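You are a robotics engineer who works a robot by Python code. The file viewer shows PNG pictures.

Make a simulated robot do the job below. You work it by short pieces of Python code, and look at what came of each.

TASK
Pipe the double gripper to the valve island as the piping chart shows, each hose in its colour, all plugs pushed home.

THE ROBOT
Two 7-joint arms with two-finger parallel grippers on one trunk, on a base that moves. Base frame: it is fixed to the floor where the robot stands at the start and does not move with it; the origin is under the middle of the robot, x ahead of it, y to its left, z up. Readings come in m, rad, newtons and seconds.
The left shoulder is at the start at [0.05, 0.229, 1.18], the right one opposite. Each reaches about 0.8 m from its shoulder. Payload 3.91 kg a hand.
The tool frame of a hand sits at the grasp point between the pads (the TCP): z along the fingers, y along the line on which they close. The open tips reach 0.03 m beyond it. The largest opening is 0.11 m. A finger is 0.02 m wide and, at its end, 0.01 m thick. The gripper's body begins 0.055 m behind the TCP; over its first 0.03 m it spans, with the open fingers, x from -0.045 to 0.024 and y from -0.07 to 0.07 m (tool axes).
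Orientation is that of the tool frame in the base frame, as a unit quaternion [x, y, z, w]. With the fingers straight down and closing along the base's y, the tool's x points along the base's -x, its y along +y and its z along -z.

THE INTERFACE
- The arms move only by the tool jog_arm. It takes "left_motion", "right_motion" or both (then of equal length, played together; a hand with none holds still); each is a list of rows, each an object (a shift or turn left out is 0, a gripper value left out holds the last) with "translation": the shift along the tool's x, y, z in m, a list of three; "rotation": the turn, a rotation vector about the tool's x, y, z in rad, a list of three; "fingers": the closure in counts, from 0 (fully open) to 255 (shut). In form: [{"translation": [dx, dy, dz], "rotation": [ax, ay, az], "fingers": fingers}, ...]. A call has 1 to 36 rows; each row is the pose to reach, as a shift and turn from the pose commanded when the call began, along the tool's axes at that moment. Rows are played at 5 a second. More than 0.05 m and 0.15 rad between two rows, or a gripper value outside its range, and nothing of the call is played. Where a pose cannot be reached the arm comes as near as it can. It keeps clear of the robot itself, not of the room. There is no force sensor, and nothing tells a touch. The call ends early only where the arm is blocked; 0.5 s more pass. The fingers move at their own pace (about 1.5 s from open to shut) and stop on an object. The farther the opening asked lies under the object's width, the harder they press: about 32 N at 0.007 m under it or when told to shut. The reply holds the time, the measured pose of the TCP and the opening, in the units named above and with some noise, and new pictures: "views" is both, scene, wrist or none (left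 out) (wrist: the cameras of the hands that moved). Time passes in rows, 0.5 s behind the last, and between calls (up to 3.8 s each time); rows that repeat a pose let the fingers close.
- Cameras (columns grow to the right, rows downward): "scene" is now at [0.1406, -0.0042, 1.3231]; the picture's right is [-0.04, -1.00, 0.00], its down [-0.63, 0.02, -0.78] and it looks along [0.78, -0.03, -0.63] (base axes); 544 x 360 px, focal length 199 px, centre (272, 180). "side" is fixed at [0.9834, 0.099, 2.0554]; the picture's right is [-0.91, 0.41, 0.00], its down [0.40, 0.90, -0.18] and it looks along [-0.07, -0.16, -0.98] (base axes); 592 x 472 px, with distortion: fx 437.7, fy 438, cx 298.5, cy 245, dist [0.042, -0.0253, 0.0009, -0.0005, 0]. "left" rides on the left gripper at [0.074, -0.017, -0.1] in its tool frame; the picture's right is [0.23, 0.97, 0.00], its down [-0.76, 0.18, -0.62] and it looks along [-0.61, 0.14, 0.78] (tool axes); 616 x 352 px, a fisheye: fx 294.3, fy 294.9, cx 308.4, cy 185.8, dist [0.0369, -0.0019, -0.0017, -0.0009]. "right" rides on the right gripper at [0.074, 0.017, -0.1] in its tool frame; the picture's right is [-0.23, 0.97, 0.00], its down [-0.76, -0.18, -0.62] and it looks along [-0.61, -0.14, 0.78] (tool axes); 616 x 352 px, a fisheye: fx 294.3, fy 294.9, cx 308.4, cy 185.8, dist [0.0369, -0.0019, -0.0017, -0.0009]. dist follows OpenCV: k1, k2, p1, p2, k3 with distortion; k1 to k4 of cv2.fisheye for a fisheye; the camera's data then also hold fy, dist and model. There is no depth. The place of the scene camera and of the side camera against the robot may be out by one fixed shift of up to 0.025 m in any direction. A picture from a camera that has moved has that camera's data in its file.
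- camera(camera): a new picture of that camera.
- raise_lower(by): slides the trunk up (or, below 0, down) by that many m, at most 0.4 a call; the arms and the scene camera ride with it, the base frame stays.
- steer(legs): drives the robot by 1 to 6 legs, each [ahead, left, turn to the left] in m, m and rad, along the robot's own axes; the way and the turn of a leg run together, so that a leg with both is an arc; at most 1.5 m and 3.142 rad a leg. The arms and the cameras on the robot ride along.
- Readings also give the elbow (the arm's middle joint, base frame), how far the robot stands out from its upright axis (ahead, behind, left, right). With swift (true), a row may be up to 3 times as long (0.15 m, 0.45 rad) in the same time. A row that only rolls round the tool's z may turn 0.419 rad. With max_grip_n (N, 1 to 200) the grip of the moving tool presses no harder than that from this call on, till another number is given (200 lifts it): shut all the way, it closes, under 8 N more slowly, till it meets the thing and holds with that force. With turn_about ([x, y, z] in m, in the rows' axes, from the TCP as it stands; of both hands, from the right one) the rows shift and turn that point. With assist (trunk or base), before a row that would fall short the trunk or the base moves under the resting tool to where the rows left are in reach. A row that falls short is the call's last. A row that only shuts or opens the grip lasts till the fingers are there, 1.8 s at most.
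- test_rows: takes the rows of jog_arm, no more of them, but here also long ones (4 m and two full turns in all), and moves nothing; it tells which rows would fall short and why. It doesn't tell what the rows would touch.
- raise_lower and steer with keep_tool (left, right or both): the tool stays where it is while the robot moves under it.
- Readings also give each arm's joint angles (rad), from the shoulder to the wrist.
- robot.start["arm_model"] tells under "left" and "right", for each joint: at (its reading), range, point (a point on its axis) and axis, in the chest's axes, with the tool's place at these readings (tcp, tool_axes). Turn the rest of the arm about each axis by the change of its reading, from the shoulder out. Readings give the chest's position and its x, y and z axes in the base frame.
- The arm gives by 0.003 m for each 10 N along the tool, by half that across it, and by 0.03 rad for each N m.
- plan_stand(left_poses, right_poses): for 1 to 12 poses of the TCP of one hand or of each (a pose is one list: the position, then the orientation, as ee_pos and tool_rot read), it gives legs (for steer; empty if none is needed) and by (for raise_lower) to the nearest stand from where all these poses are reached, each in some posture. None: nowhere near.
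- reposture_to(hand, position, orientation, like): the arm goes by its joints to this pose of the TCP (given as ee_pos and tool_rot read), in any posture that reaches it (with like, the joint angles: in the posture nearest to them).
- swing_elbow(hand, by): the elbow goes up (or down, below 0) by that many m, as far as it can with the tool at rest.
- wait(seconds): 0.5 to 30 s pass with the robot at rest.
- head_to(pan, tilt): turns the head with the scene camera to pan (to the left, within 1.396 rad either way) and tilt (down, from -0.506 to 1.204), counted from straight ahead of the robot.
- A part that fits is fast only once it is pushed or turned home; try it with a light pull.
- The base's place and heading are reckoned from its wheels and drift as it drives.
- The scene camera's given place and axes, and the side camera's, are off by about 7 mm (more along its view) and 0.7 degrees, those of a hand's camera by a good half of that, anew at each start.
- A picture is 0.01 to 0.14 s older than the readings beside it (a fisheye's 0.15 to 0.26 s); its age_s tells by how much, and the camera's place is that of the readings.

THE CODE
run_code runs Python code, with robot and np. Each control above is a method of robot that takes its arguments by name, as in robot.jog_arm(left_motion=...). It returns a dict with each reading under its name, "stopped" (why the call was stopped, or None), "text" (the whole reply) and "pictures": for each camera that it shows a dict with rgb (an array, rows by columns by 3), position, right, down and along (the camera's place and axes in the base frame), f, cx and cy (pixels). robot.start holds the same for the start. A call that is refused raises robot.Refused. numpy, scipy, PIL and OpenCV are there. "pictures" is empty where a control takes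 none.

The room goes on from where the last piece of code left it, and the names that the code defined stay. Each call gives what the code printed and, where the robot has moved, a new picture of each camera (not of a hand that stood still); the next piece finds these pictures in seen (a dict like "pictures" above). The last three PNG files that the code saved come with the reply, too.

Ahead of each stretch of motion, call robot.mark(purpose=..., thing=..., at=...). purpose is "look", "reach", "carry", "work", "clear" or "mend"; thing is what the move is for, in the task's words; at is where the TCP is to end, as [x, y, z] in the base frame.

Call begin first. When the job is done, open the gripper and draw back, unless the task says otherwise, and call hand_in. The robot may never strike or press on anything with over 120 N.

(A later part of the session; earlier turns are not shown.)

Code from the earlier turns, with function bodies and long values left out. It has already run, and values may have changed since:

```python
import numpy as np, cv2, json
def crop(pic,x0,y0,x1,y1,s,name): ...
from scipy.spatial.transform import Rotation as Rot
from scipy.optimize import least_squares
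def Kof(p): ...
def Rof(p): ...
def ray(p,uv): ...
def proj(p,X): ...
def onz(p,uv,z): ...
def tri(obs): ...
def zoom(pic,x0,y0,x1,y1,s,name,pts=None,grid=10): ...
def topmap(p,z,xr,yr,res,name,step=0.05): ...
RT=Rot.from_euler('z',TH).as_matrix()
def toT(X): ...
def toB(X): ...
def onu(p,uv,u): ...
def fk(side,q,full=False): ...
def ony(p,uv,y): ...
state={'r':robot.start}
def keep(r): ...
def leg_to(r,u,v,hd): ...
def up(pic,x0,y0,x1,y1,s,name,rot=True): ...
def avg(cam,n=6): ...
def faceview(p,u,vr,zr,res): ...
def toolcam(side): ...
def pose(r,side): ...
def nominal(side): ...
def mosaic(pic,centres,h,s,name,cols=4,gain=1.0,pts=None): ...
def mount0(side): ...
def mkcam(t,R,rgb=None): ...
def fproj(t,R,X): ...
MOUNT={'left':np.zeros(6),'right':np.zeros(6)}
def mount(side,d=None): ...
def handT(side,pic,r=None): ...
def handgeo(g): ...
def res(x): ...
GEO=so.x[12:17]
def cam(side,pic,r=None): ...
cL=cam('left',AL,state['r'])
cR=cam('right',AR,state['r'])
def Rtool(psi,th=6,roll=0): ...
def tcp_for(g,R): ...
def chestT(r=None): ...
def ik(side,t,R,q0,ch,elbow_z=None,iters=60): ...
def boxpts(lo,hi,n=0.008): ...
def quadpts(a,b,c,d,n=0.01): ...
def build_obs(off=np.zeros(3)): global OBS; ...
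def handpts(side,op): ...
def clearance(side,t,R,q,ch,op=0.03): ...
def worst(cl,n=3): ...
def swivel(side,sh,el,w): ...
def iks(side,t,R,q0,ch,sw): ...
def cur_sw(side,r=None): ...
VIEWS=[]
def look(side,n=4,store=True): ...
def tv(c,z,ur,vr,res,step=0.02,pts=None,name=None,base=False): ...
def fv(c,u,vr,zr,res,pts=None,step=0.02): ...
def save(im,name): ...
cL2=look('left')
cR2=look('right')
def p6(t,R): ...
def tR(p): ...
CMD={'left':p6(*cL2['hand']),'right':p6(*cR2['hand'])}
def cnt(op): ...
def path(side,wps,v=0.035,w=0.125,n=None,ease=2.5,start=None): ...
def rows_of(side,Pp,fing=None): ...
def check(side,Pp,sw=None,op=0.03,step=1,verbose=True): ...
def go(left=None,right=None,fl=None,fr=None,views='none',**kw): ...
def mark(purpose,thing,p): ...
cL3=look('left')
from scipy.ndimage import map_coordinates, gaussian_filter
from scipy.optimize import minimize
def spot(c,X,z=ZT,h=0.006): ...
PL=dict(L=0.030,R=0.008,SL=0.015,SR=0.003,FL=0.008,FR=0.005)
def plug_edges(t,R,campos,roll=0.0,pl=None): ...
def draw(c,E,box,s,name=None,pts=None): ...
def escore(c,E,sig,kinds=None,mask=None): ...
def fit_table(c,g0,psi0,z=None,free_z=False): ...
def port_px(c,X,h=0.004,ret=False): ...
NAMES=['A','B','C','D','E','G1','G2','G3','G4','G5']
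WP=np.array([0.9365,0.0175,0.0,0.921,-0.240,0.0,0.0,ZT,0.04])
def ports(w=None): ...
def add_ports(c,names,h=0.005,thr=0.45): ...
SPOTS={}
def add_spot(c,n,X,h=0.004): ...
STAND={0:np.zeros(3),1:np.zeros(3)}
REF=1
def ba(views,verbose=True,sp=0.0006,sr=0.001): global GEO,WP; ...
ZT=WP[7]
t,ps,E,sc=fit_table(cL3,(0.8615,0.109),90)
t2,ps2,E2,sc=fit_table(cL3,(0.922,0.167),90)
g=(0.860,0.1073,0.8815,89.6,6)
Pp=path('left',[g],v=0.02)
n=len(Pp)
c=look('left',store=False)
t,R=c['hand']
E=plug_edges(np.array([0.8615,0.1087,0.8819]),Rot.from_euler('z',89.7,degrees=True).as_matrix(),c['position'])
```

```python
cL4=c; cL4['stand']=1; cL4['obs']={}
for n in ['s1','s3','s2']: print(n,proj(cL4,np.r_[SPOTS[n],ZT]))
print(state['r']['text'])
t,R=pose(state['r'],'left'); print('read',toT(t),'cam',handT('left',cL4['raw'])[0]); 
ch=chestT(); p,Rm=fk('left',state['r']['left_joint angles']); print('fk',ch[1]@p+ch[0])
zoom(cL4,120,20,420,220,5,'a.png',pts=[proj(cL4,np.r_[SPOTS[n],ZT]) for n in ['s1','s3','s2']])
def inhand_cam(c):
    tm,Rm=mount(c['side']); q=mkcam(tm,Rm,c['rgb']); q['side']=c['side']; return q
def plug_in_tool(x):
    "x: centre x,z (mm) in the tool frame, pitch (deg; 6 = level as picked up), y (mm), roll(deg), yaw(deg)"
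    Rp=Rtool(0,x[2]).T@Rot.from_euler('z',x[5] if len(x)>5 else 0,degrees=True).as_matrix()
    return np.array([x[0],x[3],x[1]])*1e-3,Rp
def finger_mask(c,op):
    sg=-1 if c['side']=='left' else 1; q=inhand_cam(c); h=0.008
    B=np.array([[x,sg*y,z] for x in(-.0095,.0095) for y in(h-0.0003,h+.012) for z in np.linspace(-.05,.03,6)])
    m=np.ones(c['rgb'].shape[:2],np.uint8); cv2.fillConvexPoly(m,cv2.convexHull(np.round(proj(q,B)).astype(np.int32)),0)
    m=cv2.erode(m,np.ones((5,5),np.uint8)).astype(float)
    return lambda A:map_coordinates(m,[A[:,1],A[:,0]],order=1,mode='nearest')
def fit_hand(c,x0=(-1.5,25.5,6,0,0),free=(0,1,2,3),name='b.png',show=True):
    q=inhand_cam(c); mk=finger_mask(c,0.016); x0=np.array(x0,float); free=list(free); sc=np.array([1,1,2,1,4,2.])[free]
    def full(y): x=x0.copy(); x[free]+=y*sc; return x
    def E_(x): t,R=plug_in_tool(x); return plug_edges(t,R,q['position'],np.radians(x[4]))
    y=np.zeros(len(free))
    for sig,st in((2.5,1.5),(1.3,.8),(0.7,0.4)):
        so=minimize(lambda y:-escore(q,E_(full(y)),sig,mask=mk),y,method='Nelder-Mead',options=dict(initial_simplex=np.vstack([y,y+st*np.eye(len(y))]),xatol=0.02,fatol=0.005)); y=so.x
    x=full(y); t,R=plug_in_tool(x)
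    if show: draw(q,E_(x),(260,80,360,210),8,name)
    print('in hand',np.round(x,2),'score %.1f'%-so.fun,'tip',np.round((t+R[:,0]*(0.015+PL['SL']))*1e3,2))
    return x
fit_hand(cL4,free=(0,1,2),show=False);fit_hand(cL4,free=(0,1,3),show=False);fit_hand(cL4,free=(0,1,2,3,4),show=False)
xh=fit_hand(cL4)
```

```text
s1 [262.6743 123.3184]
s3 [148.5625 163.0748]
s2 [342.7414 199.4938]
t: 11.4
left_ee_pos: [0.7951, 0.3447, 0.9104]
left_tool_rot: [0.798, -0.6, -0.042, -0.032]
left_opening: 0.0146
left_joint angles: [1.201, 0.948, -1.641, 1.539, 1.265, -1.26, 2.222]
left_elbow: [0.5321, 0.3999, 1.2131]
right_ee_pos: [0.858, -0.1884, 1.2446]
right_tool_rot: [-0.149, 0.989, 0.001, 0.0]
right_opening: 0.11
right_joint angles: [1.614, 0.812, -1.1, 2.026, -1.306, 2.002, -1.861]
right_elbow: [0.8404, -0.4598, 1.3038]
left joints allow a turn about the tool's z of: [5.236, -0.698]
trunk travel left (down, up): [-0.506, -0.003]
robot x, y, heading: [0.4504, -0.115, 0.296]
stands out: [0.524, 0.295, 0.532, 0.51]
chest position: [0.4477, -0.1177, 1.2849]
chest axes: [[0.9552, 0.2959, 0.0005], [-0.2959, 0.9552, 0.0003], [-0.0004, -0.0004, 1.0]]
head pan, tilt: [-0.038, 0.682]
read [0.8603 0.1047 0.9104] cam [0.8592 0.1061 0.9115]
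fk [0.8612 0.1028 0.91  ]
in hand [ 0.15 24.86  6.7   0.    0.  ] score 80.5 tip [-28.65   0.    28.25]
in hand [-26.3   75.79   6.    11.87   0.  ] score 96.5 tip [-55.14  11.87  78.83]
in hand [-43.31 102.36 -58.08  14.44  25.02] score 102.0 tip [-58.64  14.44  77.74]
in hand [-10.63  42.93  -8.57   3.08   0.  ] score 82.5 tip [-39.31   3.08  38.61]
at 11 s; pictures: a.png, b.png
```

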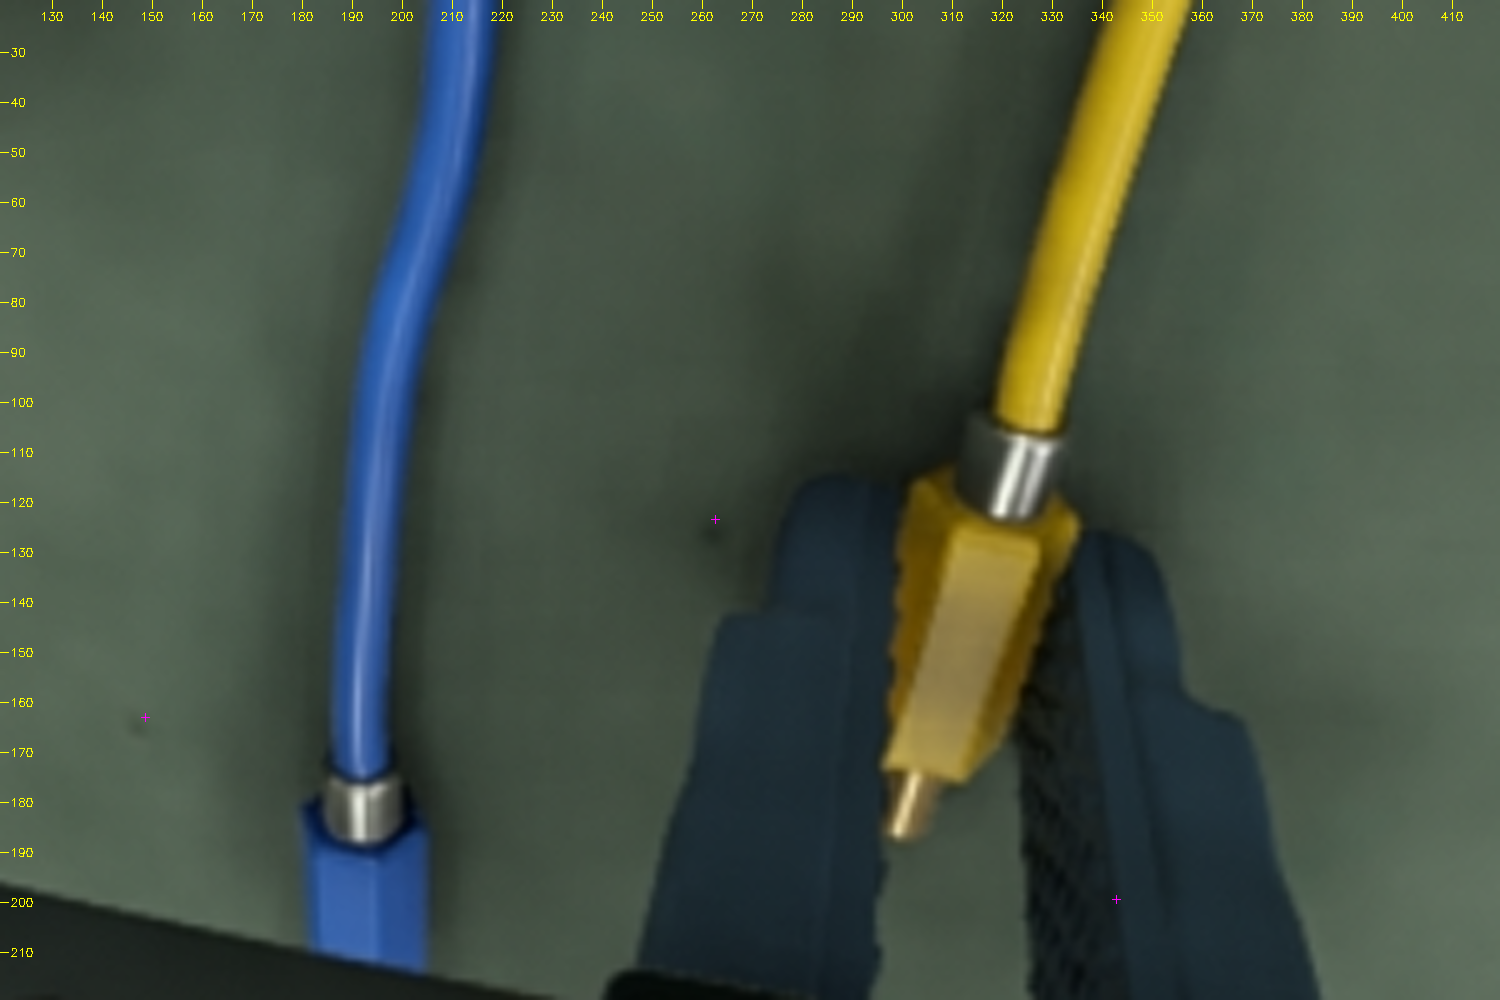

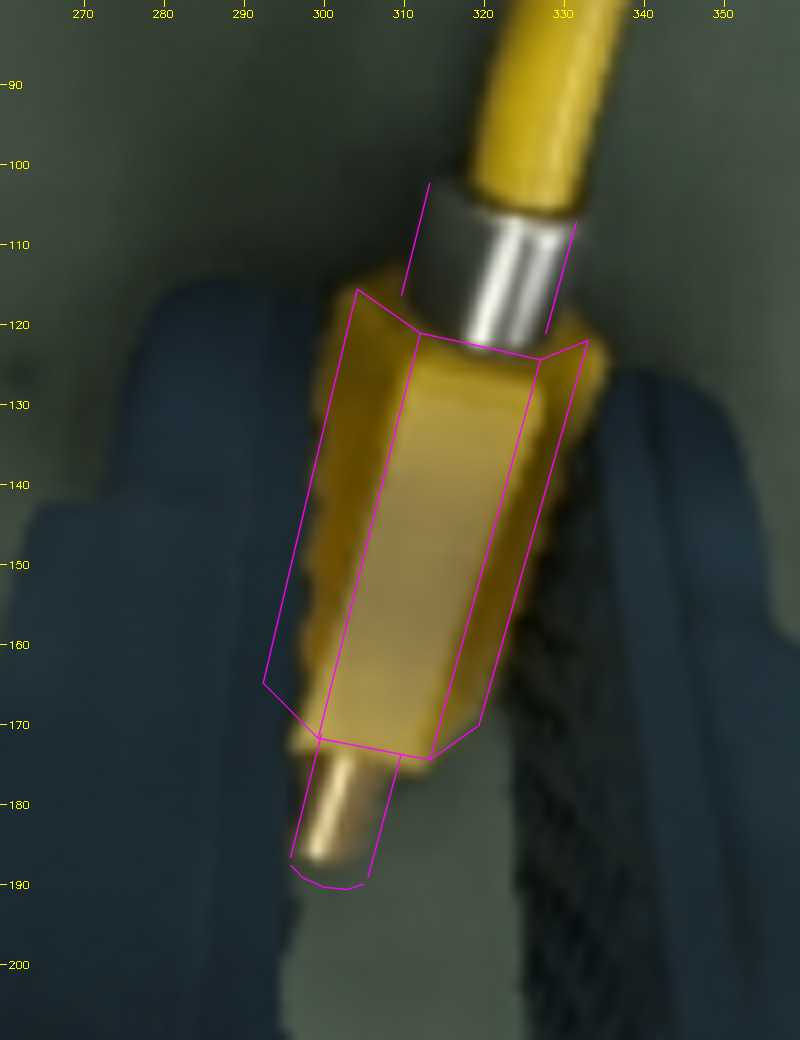

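```python
for n,X in [('s1',(0.8853,0.109)),('s3',(0.9525,0.152))]: add_spot(cL4,n,X,0.003)
print()
VIEWS.append(cL4); cL4['touch']=True
def ba(views,verbose=True,sp=0.0007,sr=0.0012):
    global WP,GEO,ZT
    sn=sorted(SPOTS); st=[k for k in STAND if k!=REF]; nv=len(views)
    x0=np.r_[MOUNT['left'],MOUNT['right'],GEO,WP,np.array([SPOTS[n] for n in sn]).ravel(),np.array([STAND[k] for k in st]).ravel(),np.zeros(6*nv)]
    o1=26;o2=o1+2*len(sn);o3=o2+3*len(st)
    def hpose(x,i):
        c=views[i]; t,R=c['hand']; d=x[o3+6*i:o3+6*i+6]; t=t+d[:3]; R=Rot.from_rotvec(d[3:]).as_matrix()@R
        if c['stand']!=REF:
            s=x[o2+3*st.index(c['stand']):][:3]; Q=Rot.from_euler('z',s[2]).as_matrix(); o=np.array([0.4,-0.24,0]); t=Q@(t-o)+o+[s[0],s[1],0]; R=Q@R
        return t,R
    def campose(x,i):
        t,R=hpose(x,i); c=views[i]
        tm,Rm=mount(c['side'],x[0:6] if c['side']=='left' else x[6:12]); return t+R@tm,R@Rm
    def f(x,parts=False):
        out=[res(x[:17])]; w=x[17:26]; Pn=ports(w); D_={n:Pn[i] for i,n in enumerate(NAMES)}
        D_.update({n:np.r_[x[o1+2*i:o1+2*i+2],w[7]] for i,n in enumerate(sn)}); pr=[]
        for i,c in enumerate(views):
            if c['obs']:
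                t,R=campose(x,i); e=fproj(t,R,[D_[n] for n in c['obs']])-np.array(list(c['obs'].values())); out.append(e.ravel()/0.35); pr.append(e)
            d=x[o3+6*i:o3+6*i+6]; out+=[d[:3]/sp,d[3:]/sr]
            if c.get('touch'):
                t,R=hpose(x,i); out.append([((t+R@[0.01,0,0.03])[2]-w[7])/0.0005])
        out.append([w[5]/0.0005,w[6]/0.0003,(w[8]-0.04)/0.0003]); out.append(x[o2:o3]/0.01)
        return pr if parts else np.concatenate(out)
    so=least_squares(f,x0,loss='soft_l1',x_scale=1e-3); x=so.x; sd=np.sqrt(np.diag(np.linalg.pinv(so.jac.T@so.jac)))
    MOUNT['left']=x[:6];MOUNT['right']=x[6:12];GEO=x[12:17];WP=x[17:26];ZT=WP[7]
    for i,n in enumerate(sn): SPOTS[n]=x[o1+2*i:o1+2*i+2]
    for i,k in enumerate(st): STAND[k]=x[o2+3*i:o2+3*i+3]
    for i,c in enumerate(views):
        t,R=campose(x,i); c['position']=t; c['right'],c['down'],c['along']=R.T; c['dh']=x[o3+6*i:o3+6*i+6]; c['hand2']=hpose(x,i)
    if verbose:
        print('mount',x[:6],x[6:12],'\nWP',WP,'\n sd',sd[17:26],'cost',round(so.cost,1))
        for c,e in list(zip([c for c in views if c['obs']],f(x,True)))[-6:]: print(c['side'],len(e),'rms %.2f'%np.sqrt((e**2).mean()),np.round(c['dh']*1e3,1))
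ba(VIEWS)
xh=fit_hand(cL4,free=(0,1,2))
print(ports())
```

```text
s1 [0.8849 0.1116] 6.0 | s3 [0.955  0.1551] 6.1 | 
mount [-0.0037 -0.0007  0.0014  0.0028 -0.0029 -0.0065] [-0.0055 -0.0001  0.007  -0.0037 -0.0003 -0.0013] 
WP [ 0.9377  0.0167  0.0088  0.9208 -0.2397 -0.     -0.0001  0.8788  0.04  ] 
 sd [0.0008 0.0007 0.0022 0.0011 0.0005 0.0004 0.0003 0.0012 0.0001] cost 20.0
left 14 rms 0.10 [ 0.1  0.   0.7 -0.2 -0.3 -0. ]
right 5 rms 0.11 [-0.1 -0.1 -0.3 -0.3  0.3  0.1]
left 16 rms 0.18 [-0.2  0.4  0.  -0.4  0.1  0.6]
right 9 rms 0.09 [ 0.3  0.2 -0.3 -0.2 -0.1 -0.5]
left 4 rms 0.23 [-0.3 -0.5  1.  -0.   0.3 -0.8]
left 2 rms 0.20 [ 0.1 -0.1 -0.8  0.1 -0.2  0.3]
in hand [ 0.27 24.83  7.22  0.    0.  ] score 81.8 tip [-28.5    0.    28.47]
[[ 0.9377  0.0167  0.9208]
 [ 0.9381 -0.0233  0.9208]
 [ 0.9384 -0.0633  0.9208]
 [ 0.9388 -0.1033  0.9208]
 [ 0.9391 -0.1433  0.9208]
 [ 0.9398 -0.2231  0.9207]
 [ 0.9401 -0.2631  0.9207]
 [ 0.9405 -0.303   0.9207]
 [ 0.9408 -0.343   0.9207]
 [ 0.9412 -0.383   0.9207]]
at 11 s; pictures: b.png
```

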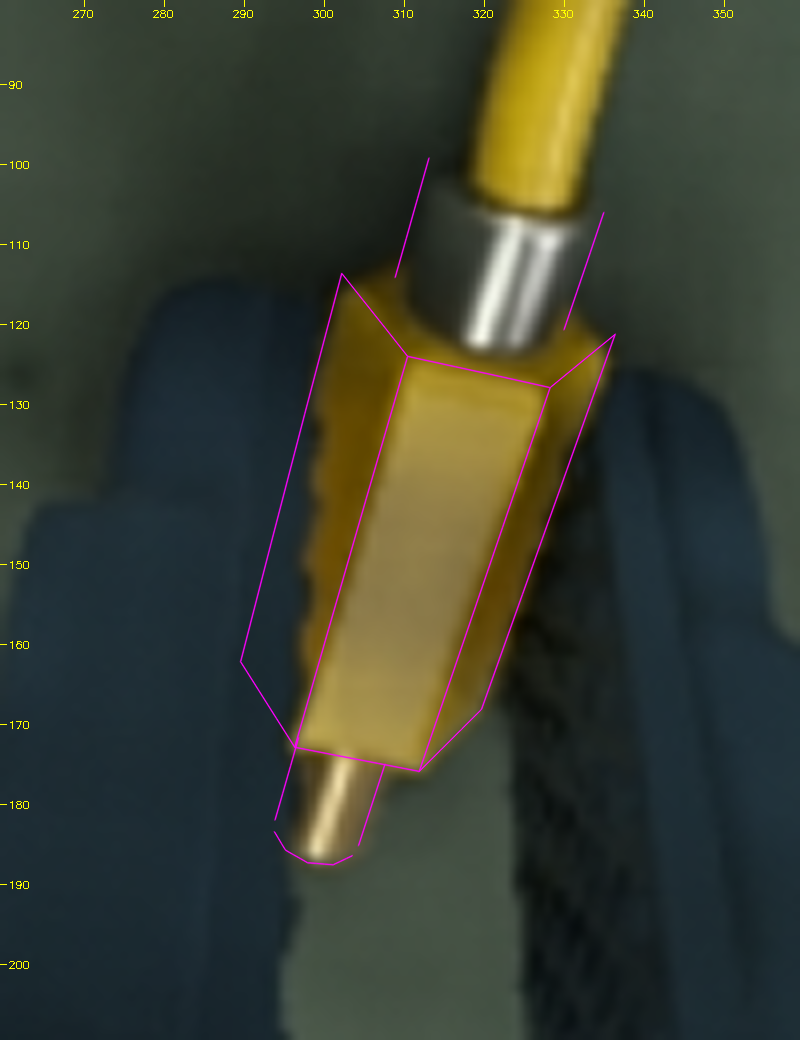

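```python
build_obs(np.array([0.002,0,-0.001]))
PE=ports()[4]; FY=np.degrees(WP[2])
wp=[(0.845,0.10,0.925,85,6),(0.77,0.05,0.955,55,6),(0.80,-0.005,0.96,20,6),(0.885,-0.07,0.95,3,6),(0.897,-0.125,0.93,FY,6.5),(PE[0]-0.029-0.010,PE[1],PE[2],FY,6.5)]
Pp=path('left',wp,v=0.028,w=0.11)
check('left',Pp,op=0.016);check('left',Pp,sw=100,op=0.016,step=2)
print(robot.test_rows(left_motion=rows_of('left',Pp))['text'])
```

```text
left rows 22 sw 83 ikerr 0.0000 body-valve 0.019, cam-chart 0.022, fore-chart 0.022, j6-chart 0.027 q [ 1.4   0.42 -1.81  1.49  1.33 -1.2   1.14]
left rows 22 sw 100 ikerr 0.0000 body-valve 0.019, fore-chart 0.019, cam-chart 0.022, j6-chart 0.028 q [ 1.18  0.44 -1.49  1.49  1.13 -1.4   1.07]
every row is in reach
at 11 s; pictures: scene, side
```

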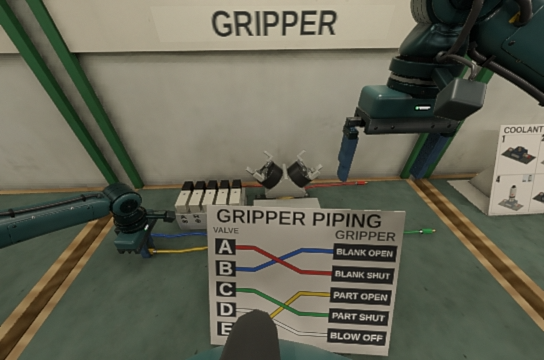

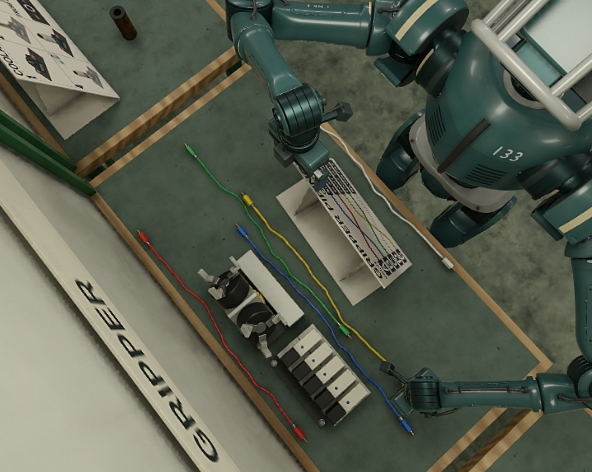

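```python
Pp=path('left',wp[:3]+[(0.885,-0.075,0.945,FY,6.5)],v=0.028,w=0.11)
mark('carry','yellow hose to valve port E',wp[-1])
r=go(left=Pp)
c=look('left'); c['stand']=1; c['obs']={}
xh=fit_hand(c,free=(0,1,2))
save(fv(c,0.9385,(-0.28,0.06),(0.87,0.98),0.00025,pts=ports()),'a.png')
save(tv(seen['side'] if False else robot.camera(camera='side')['pictures']['side'],0.885,(0.6,1.05),(-0.82,0.3),0.0008,0.05,base=True),'c.png')
```

```text
left t 16.3 cmd [ 0.885  -0.075   0.945   0.5023  6.5     0.    ] err mm/deg [-1.   0.4 -1.9  0.1 -0.2  0.1] open 0.0146 sw 87 elb [0.695 0.165 1.231]
chest z 1.2851
in hand [-0.37 24.99  0.7   0.    0.  ] score 73.2 tip [-29.36   0.    25.35]
at 16 s; pictures: scene, left, side, b.png, a.png, c.png
```

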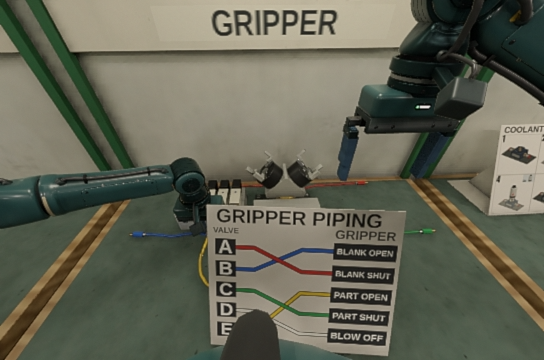

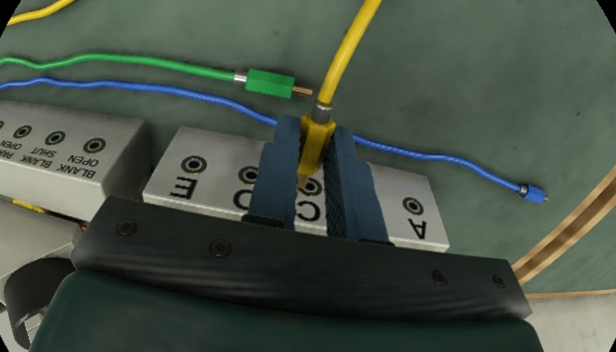

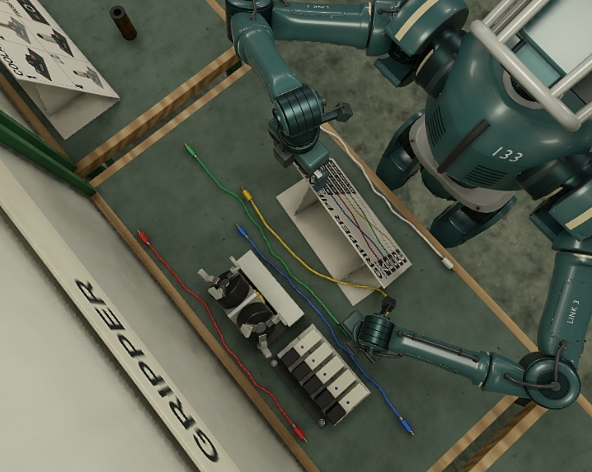

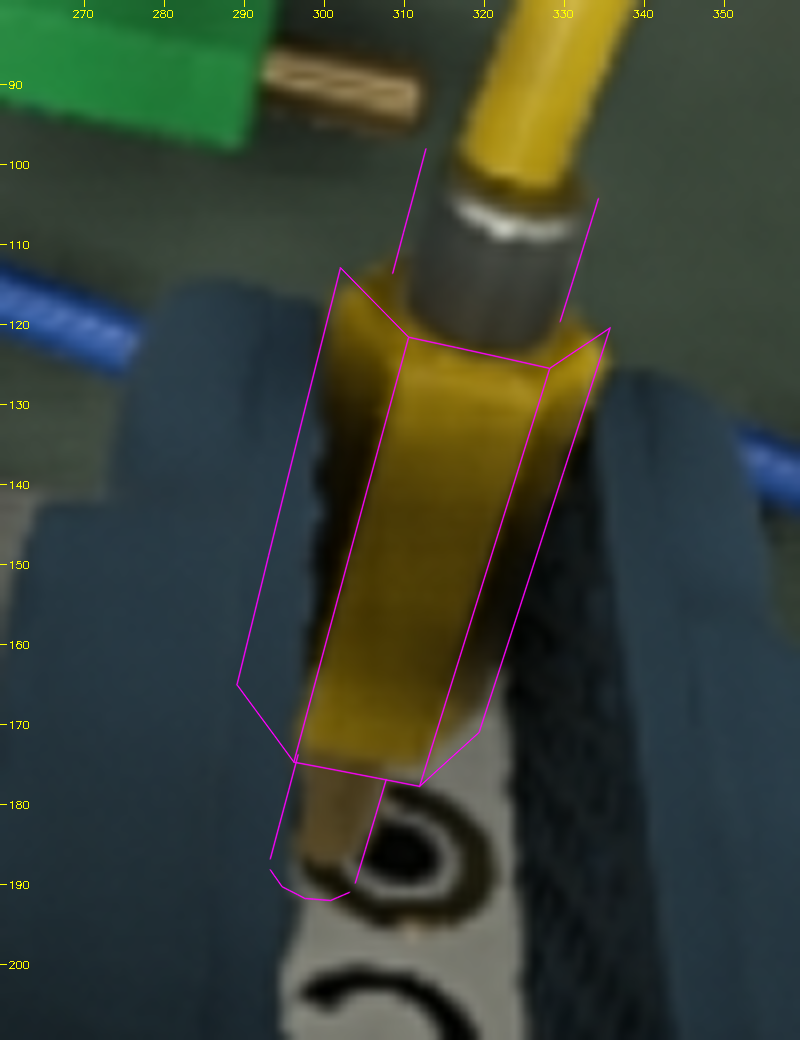

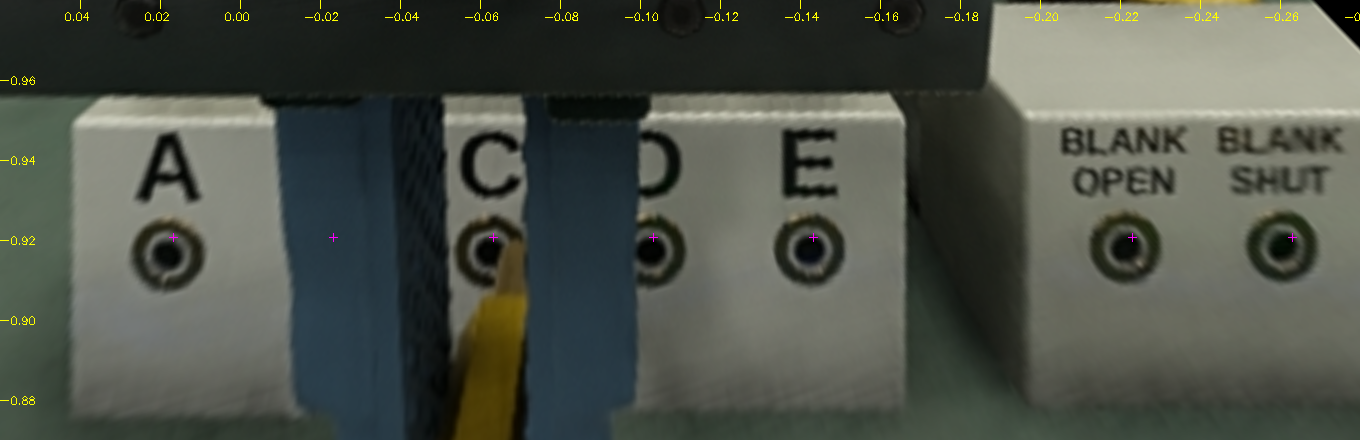

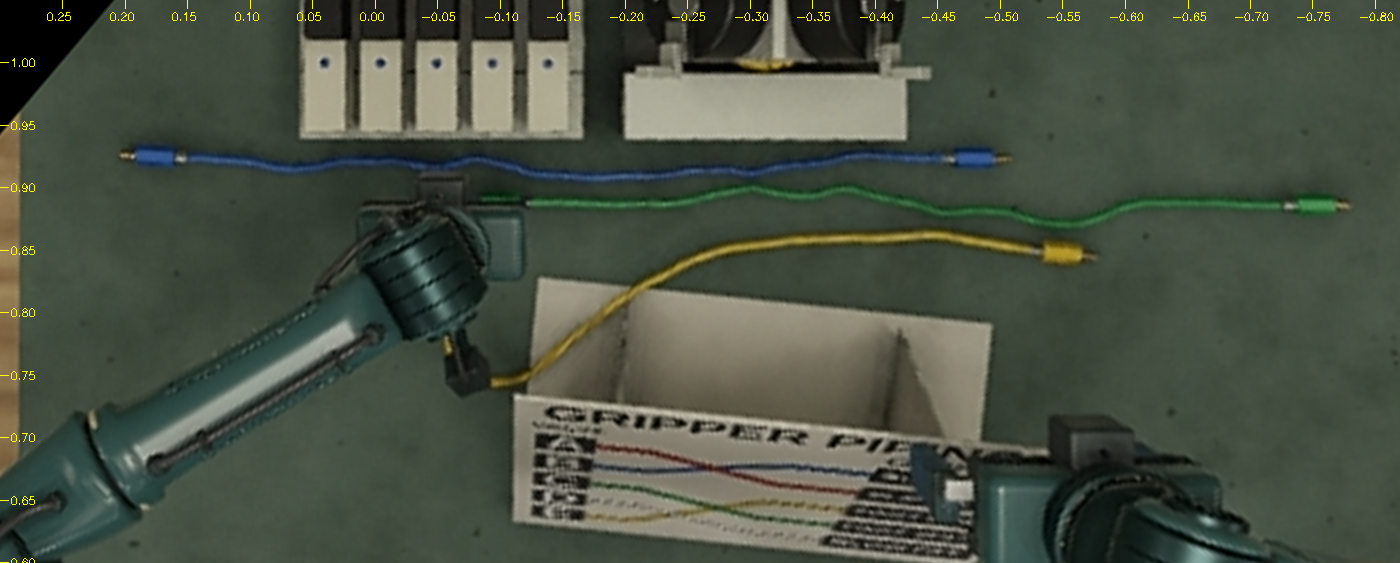

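```python
cL5=c
def port_px2(c,X,h=0.005):
    res=0.0002; a=np.arange(-0.011-h,0.011+h+1e-9,res); X=np.array(X,float)
    V,Z=np.meshgrid(X[1]+a,X[2]+a,indexing='ij'); uv=proj(c,np.c_[np.full(V.size,X[0]),V.ravel(),Z.ravel()])
    g=map_coordinates(c['rgb'][...,2].astype(float),[uv[:,1],uv[:,0]],order=3,mode='nearest').reshape(V.shape).astype(np.float32)
    b=np.arange(-0.011,0.011+1e-9,res); rr=np.hypot(*np.meshgrid(b,b))
    T_=np.where(rr<0.0037,0,np.where(rr<0.006,0.9,np.where(rr<0.009,0.15,1.0))); T_=gaussian_filter(T_,3).astype(np.float32)
    m=cv2.matchTemplate(g,T_,cv2.TM_CCOEFF_NORMED,mask=(rr<0.0108).astype(np.float32)); i,j=np.unravel_index(np.nan_to_num(m).argmax(),m.shape)
    di=dj=0
    if 0<i<m.shape[0]-1 and 0<j<m.shape[1]-1:
        di=0.5*(m[i-1,j]-m[i+1,j])/(m[i-1,j]-2*m[i,j]+m[i+1,j]); dj=0.5*(m[i,j-1]-m[i,j+1])/(m[i,j-1]-2*m[i,j]+m[i,j+1])
    Y=X+[0,-h+(i+di)*res,-h+(j+dj)*res]
    return proj(c,Y),Y,float(m[i,j])
def add_ports(c,names,h=0.005,thr=0.7):
    Pn=ports()
    for n in names:
        uv,Y,m=port_px2(c,Pn[NAMES.index(n)],h); ok=m>thr
        if ok: c['obs'][n]=uv
        print(n,np.round((Y-Pn[NAMES.index(n)])*1e3,1)[1:],'%.2f'%m,'' if ok else 'X',end=' | ')
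    print()
add_ports(cL5,NAMES)
ba(VIEWS)
print(ports()[4])
save(np.vstack([fv(cL5,0.9392,(-0.17,-0.085),(0.90,0.94),0.00007,pts=ports(),step=0.005),fv(cL5,0.9405,(-0.36,-0.19),(0.89,0.96),0.00014,pts=ports())[:,:1214]][:1]),'a.png')
save(fv(cL5,0.9405,(-0.40,-0.19),(0.89,0.96),0.00016,pts=ports()),'b.png')
```

```text
A [ 0.9 -3.7] 0.96  | B [ 2.8 -2.6] 0.28 X | C [ 0.6 -3.8] 0.81  | D [ 0.8 -4. ] 0.82  | E [ 0.7 -3.8] 0.96  | G1 [ 0.6 -3.9] 0.96  | G2 [ 0.6 -4. ] 0.95  | G3 [ 0.6 -4.1] 0.92  | G4 [ 0.6 -4.3] 0.38 X | G5 [4.7 1. ] 0.24 X | 
mount [-0.0038 -0.0007  0.0013  0.0027 -0.0024 -0.0067] [-0.0057 -0.      0.007  -0.0033  0.0005 -0.001 ] 
WP [ 0.938   0.0171  0.0087  0.9196 -0.2402 -0.     -0.0001  0.8778  0.0401] 
 sd [0.0006 0.0006 0.0019 0.0012 0.0006 0.0003 0.0003 0.0015 0.0001] cost 24.6
right 5 rms 0.12 [-0.1 -0.2 -0.4 -0.5  0.3  0.1]
left 16 rms 0.17 [-0.2  0.7 -0.2 -0.1  0.1  0.5]
right 9 rms 0.09 [ 0.3  0.1 -0.4 -0.3 -0.1 -0.4]
left 4 rms 0.23 [-0.3 -0.3  0.8 -0.   0.3 -0.8]
left 2 rms 0.20 [ 0.1  0.1 -1.3  0.2 -0.2  0.3]
left 7 rms 0.10 [ 0.1 -0.4  2.7 -0.6 -0.1 -0.1]
[ 0.9394 -0.1431  0.9196]
at 16 s; pictures: a.png, b.png
```

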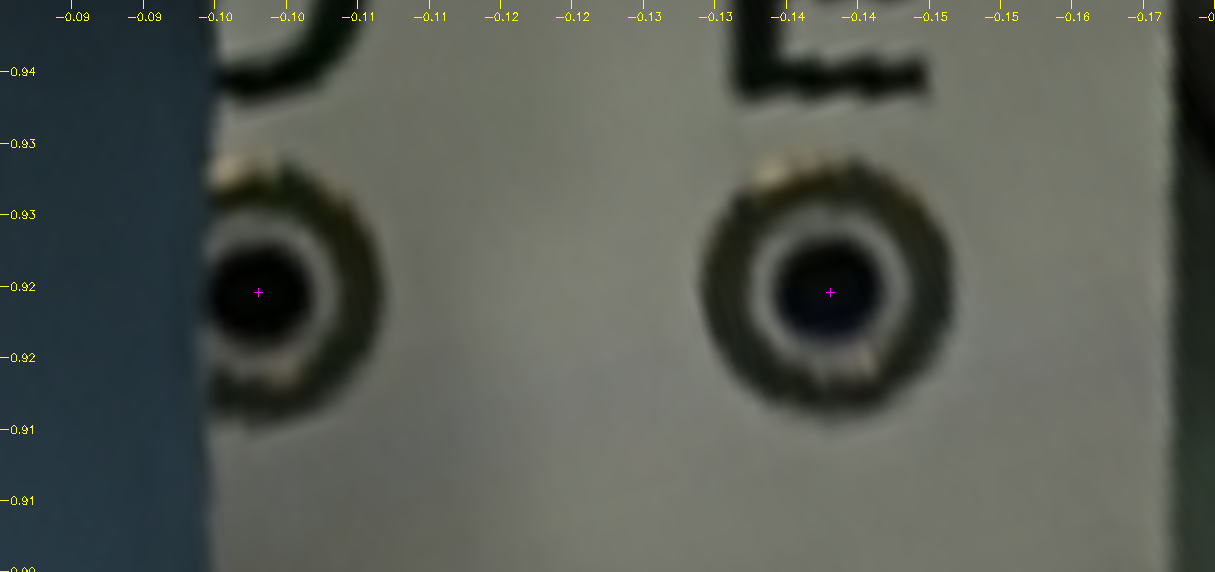

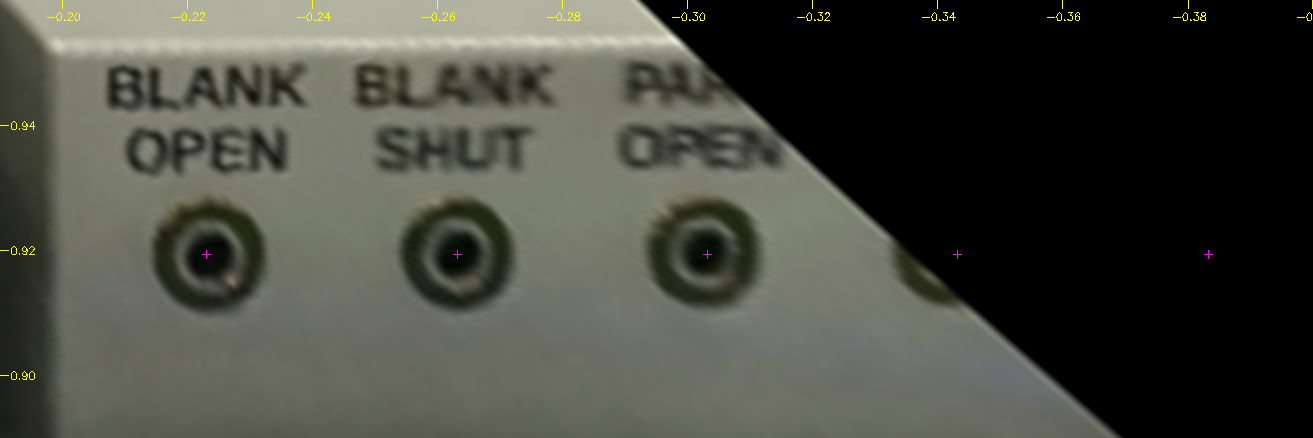

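```python
def locate(c,sr=0.0012,sp=0.003):
    Pn=ports(); t0,R0=c['hand']; tm,Rm=mount(c['side']); ns=[n for n in c['obs'] if n in NAMES]
    X=np.array([Pn[NAMES.index(n)] for n in ns]); uv=np.array([c['obs'][n] for n in ns])
    def hp(d): return t0+d[:3],Rot.from_rotvec(d[3:]).as_matrix()@R0
    def f(d):
        t,R=hp(d); return np.r_[((fproj(t+R@tm,R@Rm,X)-uv)/0.25).ravel(),d[:3]/sp,d[3:]/sr]
    so=least_squares(f,np.zeros(6),x_scale=1e-3,loss='soft_l1'); t,R=hp(so.x); c['hand2']=(t,R)
    c['position']=t+R@tm; c['right'],c['down'],c['along']=(R@Rm).T
    print('located with',ns,'rms %.2f px'%(0.25*np.sqrt((so.fun[:-6]**2).mean())),'true-cmd',np.round((p6(t,R)-CMD[c['side']])*[1e3,1e3,1e3,1,1,1],2))
    return t,R
def Rface(): return Rot.from_euler('z',WP[2]).as_matrix()
def tip_rel(t,R,xh,port):
    tp,Rp=plug_in_tool(xh); tip=t+R@(tp+Rp[:,0]*(0.015+PL['SL'])); ax=Rface().T@R@Rp[:,0]
    return Rface().T@(tip-ports()[NAMES.index(port)]),np.degrees([np.arctan2(ax[1],ax[0]),np.arcsin(ax[2])])
def aim(side,hand,xh,port,depth,dv=0,dz=0):
    "command that puts the stem's tip depth m inside the port's mouth, on its axis"
    off=p6(*hand)-CMD[side]; tp,Rp=plug_in_tool(xh); R=Rface()@Rp.T
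    tip=ports()[NAMES.index(port)]+Rface()@[depth,dv,dz]; t=tip-R@(tp+Rp[:,0]*(0.015+PL['SL']))
    return p6(t,R)-off
for z in (23.5,24.2,25): fit_hand(cL4,x0=(0.3,z,6.5,0,0),free=(0,2,3),show=False)
xh=fit_hand(cL4,x0=(0.3,24.3,6.0,0,0),free=(0,3)); XH={'left':xh}
H=locate(cL5); print(tip_rel(*H,xh,'E'))
tg=aim('left',H,xh,'E',-0.004); print(tg)
Pp=path('left',[tg+[-0.006,0.02,0.006,0,0,0],tg],v=0.018); check('left',Pp,op=0.016)
r=go(left=Pp)
c=look('left'); c['stand']=1; c['obs']={}; add_ports(c,['B','C','D','G1','G2','G3']); H=locate(c); print(tip_rel(*H,xh,'E'))
def port_edges(name,rad=(0.0037,0.009)):
    p=ports()[NAMES.index(name)]; a=np.linspace(0,2*np.pi,25); E=[]
    for r_ in rad:
        Q=p+(np.c_[0*a,np.cos(a),np.sin(a)]*r_)@Rface().T; E+=[(u,v,'port') for u,v in zip(Q[:-1],Q[1:])]
    return E
def show_ins(c,H,xh,port,name='a.png'):
    tp,Rp=plug_in_tool(xh); t,R=H
    E=plug_edges(t+R@tp,R@Rp,c['position'],np.radians(xh[4]))+port_edges(port)
    uv=proj(c,t+R@(tp+Rp[:,0]*0.02)); box=(uv[0]-35,uv[1]-65,uv[0]+35,uv[1]+35)
    save(np.hstack([draw(c,[],box,10),draw(c,E,box,10)]),name)
show_ins(c,H,xh,'E')
```

```text
in hand [ 1.74 23.5   5.89 -0.19  0.  ] score 79.4 tip [-27.1   -0.19  26.48]
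in hand [ 1.64 24.2   5.22  0.06  0.  ] score 80.0 tip [-27.24   0.06  26.84]
in hand [ 1.09 25.    5.06  0.21  0.  ] score 80.7 tip [-27.8    0.21  27.56]
in hand [ 1.44 24.3   6.    0.02  0.  ] score 79.8 tip [-27.4    0.02  27.33]
located with ['A', 'C', 'D', 'E', 'G1', 'G2', 'G3'] rms 0.09 px true-cmd [-1.18  0.12  1.3   0.15 -0.36  0.15]
(array([-0.0275,  0.0688,  0.0278]), array([0.1481, 0.1355]))
[ 0.9091 -0.1435  0.9172  0.3539  6.3645 -0.1453]
left rows 7 sw 87 ikerr 0.0000 body-valve 0.013, fing-valve 0.019, cam-chart 0.027, fore-chart 0.028 q [ 1.34  0.41 -1.72  1.43  1.28 -1.25  1.09]
left t 17.9 cmd [ 0.9091 -0.1435  0.9172  0.3539  6.3645 -0.1453] err mm/deg [-1.6  0.6 -1.5 -0.2 -0.3 -0.3] open 0.0146 sw 89 elb [0.725 0.1   1.21 ]
chest z 1.2859
B [-4.3 -0.2] 0.95  | C [-3.7 -0.1] 0.95  | D [ 0.8 -5. ] 0.23 X | G1 [-1.5  0.1] 0.94  | G2 [-0.8  0.1] 0.94  | G3 [-0.2  0.1] 0.93  | 
located with ['B', 'C', 'G1', 'G2', 'G3'] rms 0.06 px true-cmd [-3.41  3.6   0.54 -0.16 -0.27 -0.12]
(array([-0.0062,  0.0034, -0.0007]), array([-0.3085,  0.092 ]))
at 18 s; pictures: scene, left, side, b.png, a.png
```

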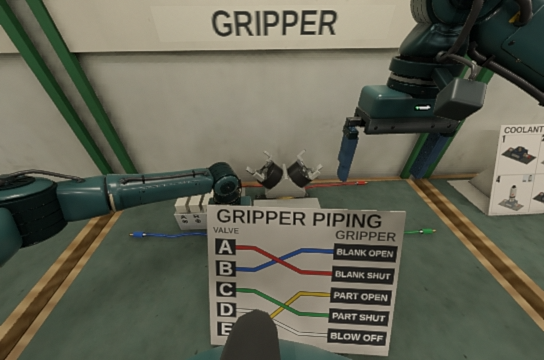

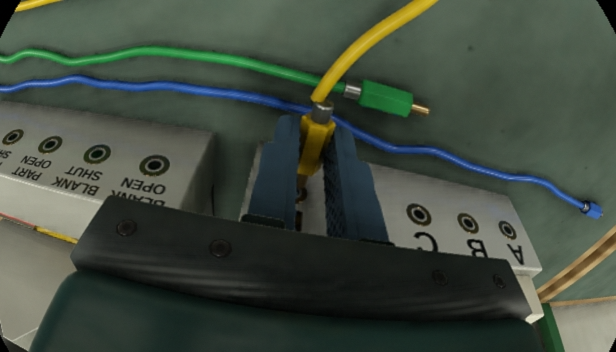

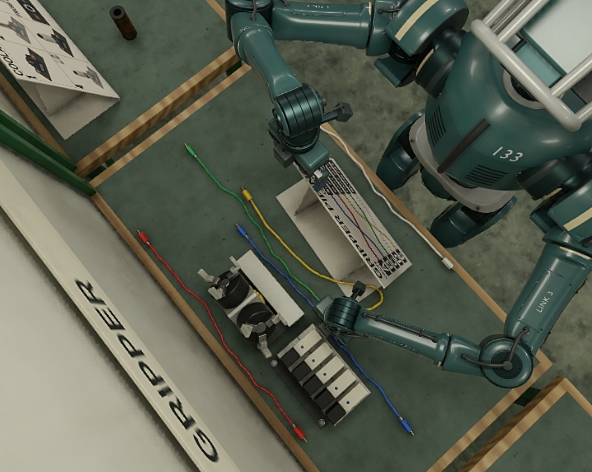

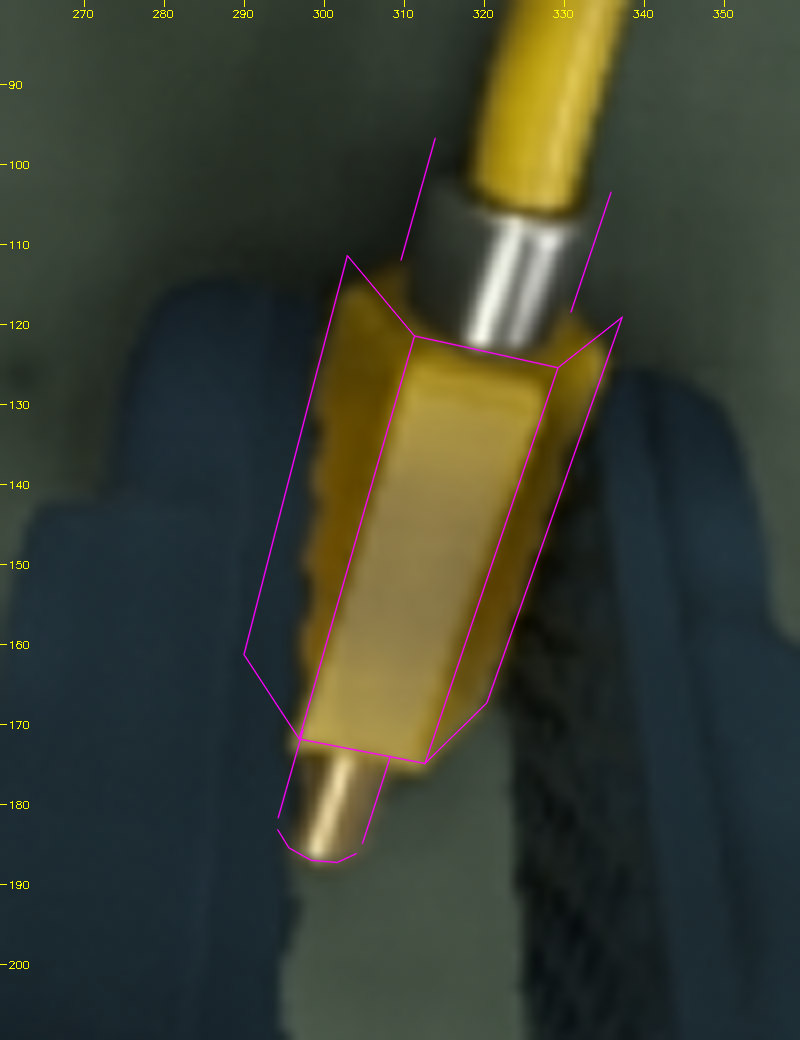

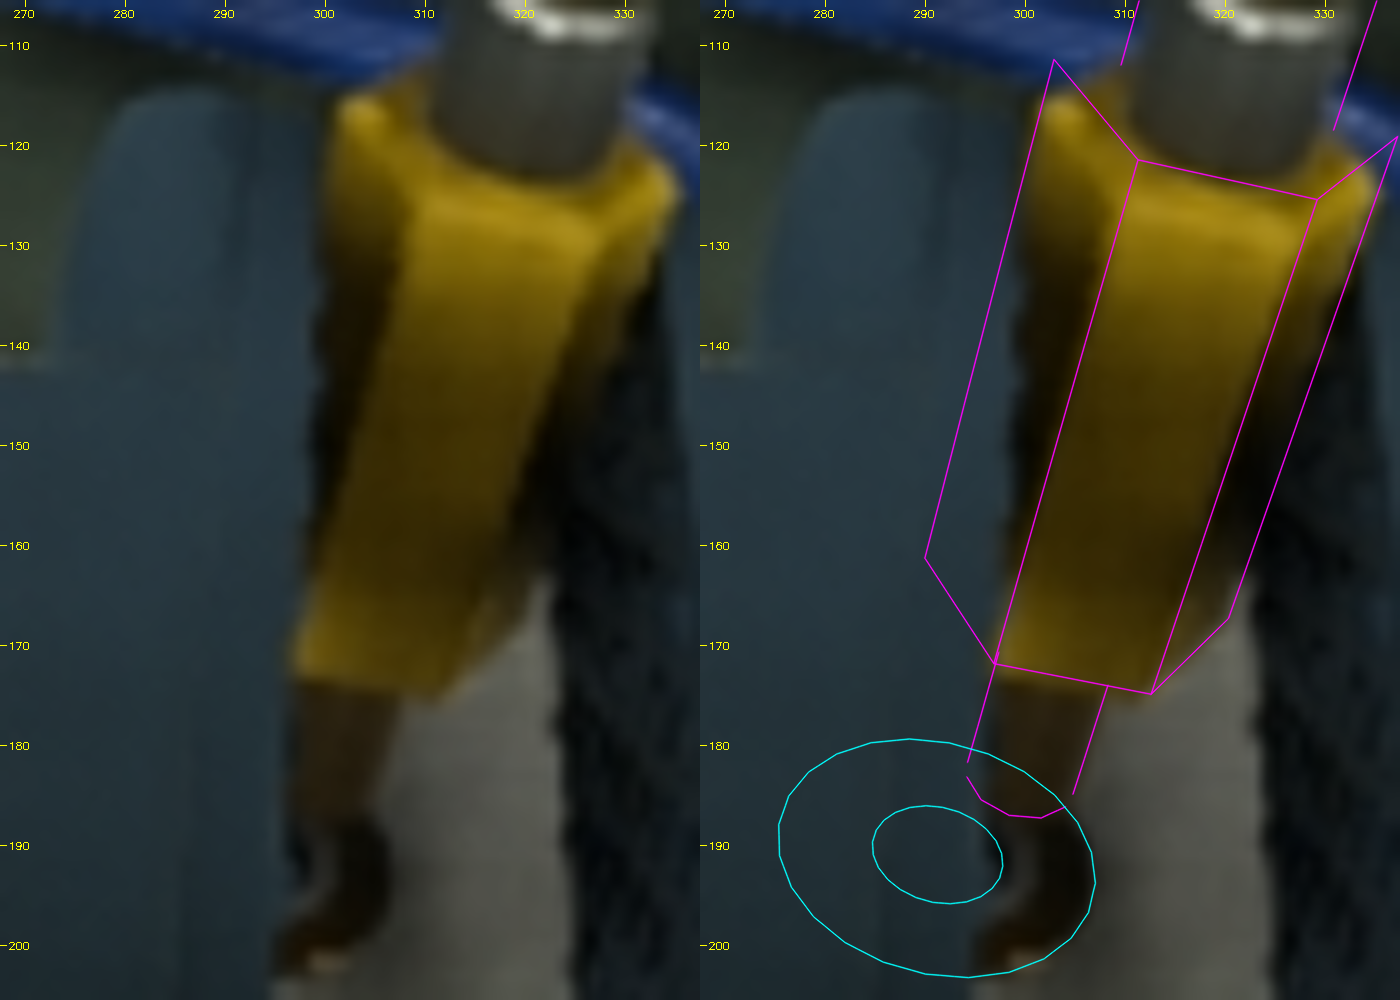

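```python
VIEWS.pop()
cprev=c
for i in range(3):
    rr=robot.camera(camera='left'); p=rr['pictures']['left']; print({k:v for k,v in rr.items() if k!='pictures'},p['age_s'],p6(*handT('left',p)))
print(p6(*handT('left',cprev['raw'])),cprev['raw']['age_s'])
c=look('left',store=False); c['stand']=1; c['obs']={}; add_ports(c,['A','B','C','G1','G2','G3','G4'],0.007); H=locate(c); print(tip_rel(*H,xh,'E'))
print(state['r']['text'])
zoom(robot.camera(camera='side')['pictures']['side'],290,230,420,360,8,'b.png')
```

```text
{'stopped': None, 'text': 'taken', 'taken': ''} 0.245 [ 0.9072 -0.1419  0.9165  0.2318  6.0919 -0.2785]
{'stopped': None, 'text': 'taken', 'taken': ''} 0.245 [ 0.9072 -0.1419  0.9165  0.2318  6.0919 -0.2785]
{'stopped': None, 'text': 'taken', 'taken': ''} 0.245 [ 0.9072 -0.1419  0.9165  0.2318  6.0919 -0.2785]
[ 0.9072 -0.1419  0.9165  0.2318  6.0919 -0.2785] 0.245
A [-4.7 -0.2] 0.92  | B [-4.2 -0.2] 0.95  | C [-3.7 -0.1] 0.95  | G1 [-1.5  0.1] 0.94  | G2 [-0.8  0.1] 0.94  | G3 [-0.2  0.1] 0.93  | G4 [0.5 0.1] 0.91  | 
located with ['A', 'B', 'C', 'G1', 'G2', 'G3', 'G4'] rms 0.06 px true-cmd [-3.41  3.61  0.56 -0.17 -0.27 -0.13]
(array([-0.0062,  0.0034, -0.0007]), array([-0.3195,  0.092 ]))
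t: 17.9
left_ee_pos: [0.9081, 0.1201, 0.9411]
left_tool_rot: [-0.145, 0.988, 0.004, 0.053]
left_opening: 0.0146
left_joint angles: [1.316, 0.41, -1.696, 1.433, 1.269, -1.262, 1.08]
left_elbow: [0.6669, 0.3021, 1.2097]
right_ee_pos: [0.8584, -0.1859, 1.2444]
right_tool_rot: [-0.149, 0.989, 0.0, 0.0]
right_opening: 0.11
right_joint angles: [1.614, 0.81, -1.1, 2.026, -1.306, 2.002, -1.861]
right_elbow: [0.8432, -0.4589, 1.3041]
left joints allow a turn about the tool's z of: [4.014, -1.92]
trunk travel left (down, up): [-0.506, -0.003]
robot x, y, heading: [0.4504, -0.115, 0.296]
stands out: [0.549, 0.295, 0.4, 0.51]
chest position: [0.4486, -0.1167, 1.2859]
chest axes: [[0.9552, 0.2959, 0.0], [-0.2959, 0.9552, 0.0], [0.0, 0.0, 1.0]]
head pan, tilt: [-0.038, 0.682]
at 18 s; pictures: b.png
```

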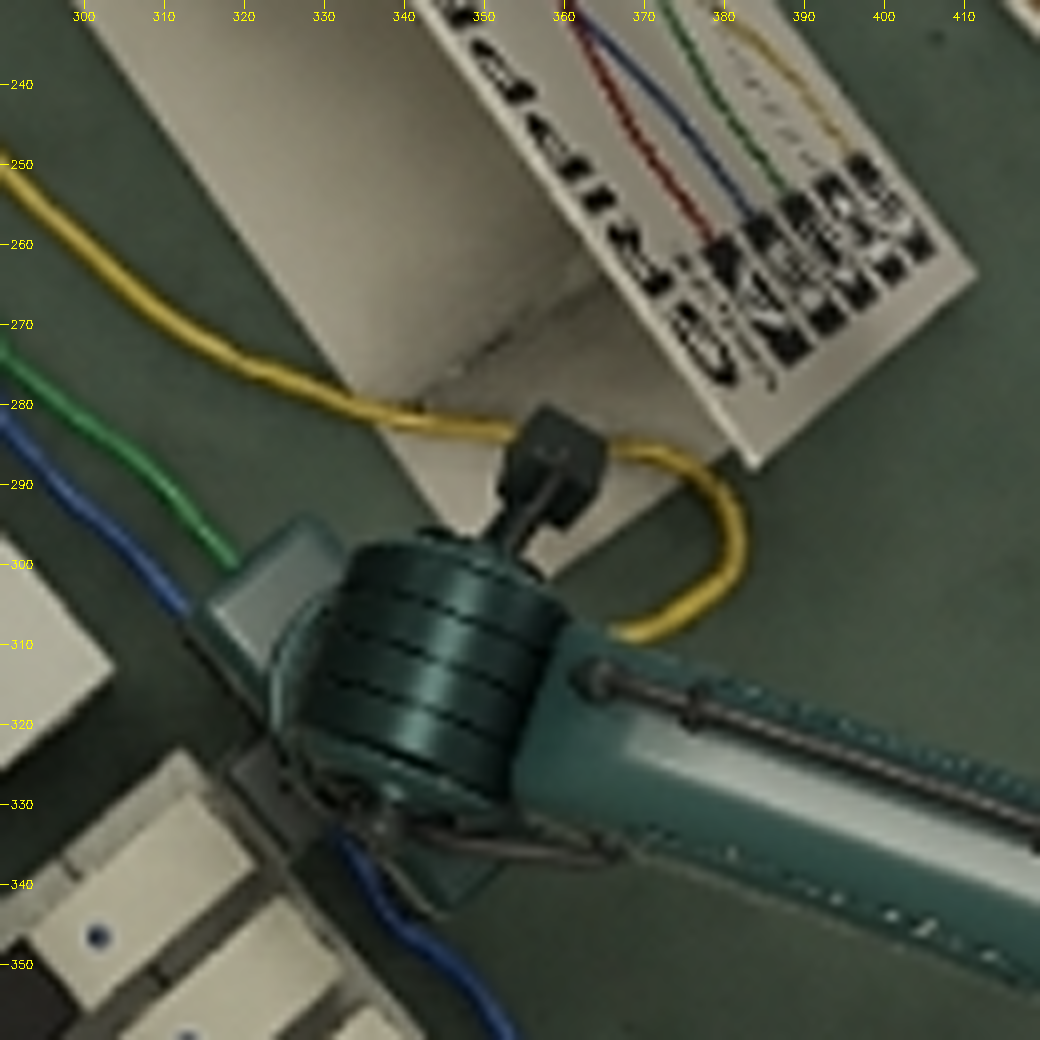

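```python
r=keep(robot.wait(seconds=0.5)); t,R=pose(r,'left'); print(r['t'],np.round((p6(toT(t),RT.T@R)-CMD['left'])*[1e3,1e3,1e3,1,1,1],2))
c=look('left'); c['stand']=1; c['obs']={}; print(np.round((p6(*handT('left',c['raw']))-CMD['left'])*[1e3,1e3,1e3,1,1,1],2))
add_ports(c,['A','B','C','G1','G2','G3','G4'],0.007); H=locate(c); print(tip_rel(*H,xh,'E')); cL6=c
show_ins(c,H,xh,'E')
```

```text
18.4 [-1.69  0.58 -1.37 -0.18 -0.29 -0.28]
[-2.03  1.7  -0.62 -0.15 -0.26 -0.16]
A [-1.7  1.7] 0.91  | B [-1.2  1.7] 0.95  | C [-0.7  1.7] 0.95  | G1 [1.2 1.9] 0.96  | G2 [1.7 1.8] 0.94  | G3 [2.2 1.7] 0.93  | G4 [2.8 1.7] 0.92  | 
located with ['A', 'B', 'C', 'G1', 'G2', 'G3', 'G4'] rms 0.06 px true-cmd [-3.29  0.78 -1.36 -0.17 -0.26 -0.17]
(array([-0.0061,  0.0005, -0.0026]), array([-0.316 ,  0.1059]))
at 18 s; pictures: scene, side, a.png
```

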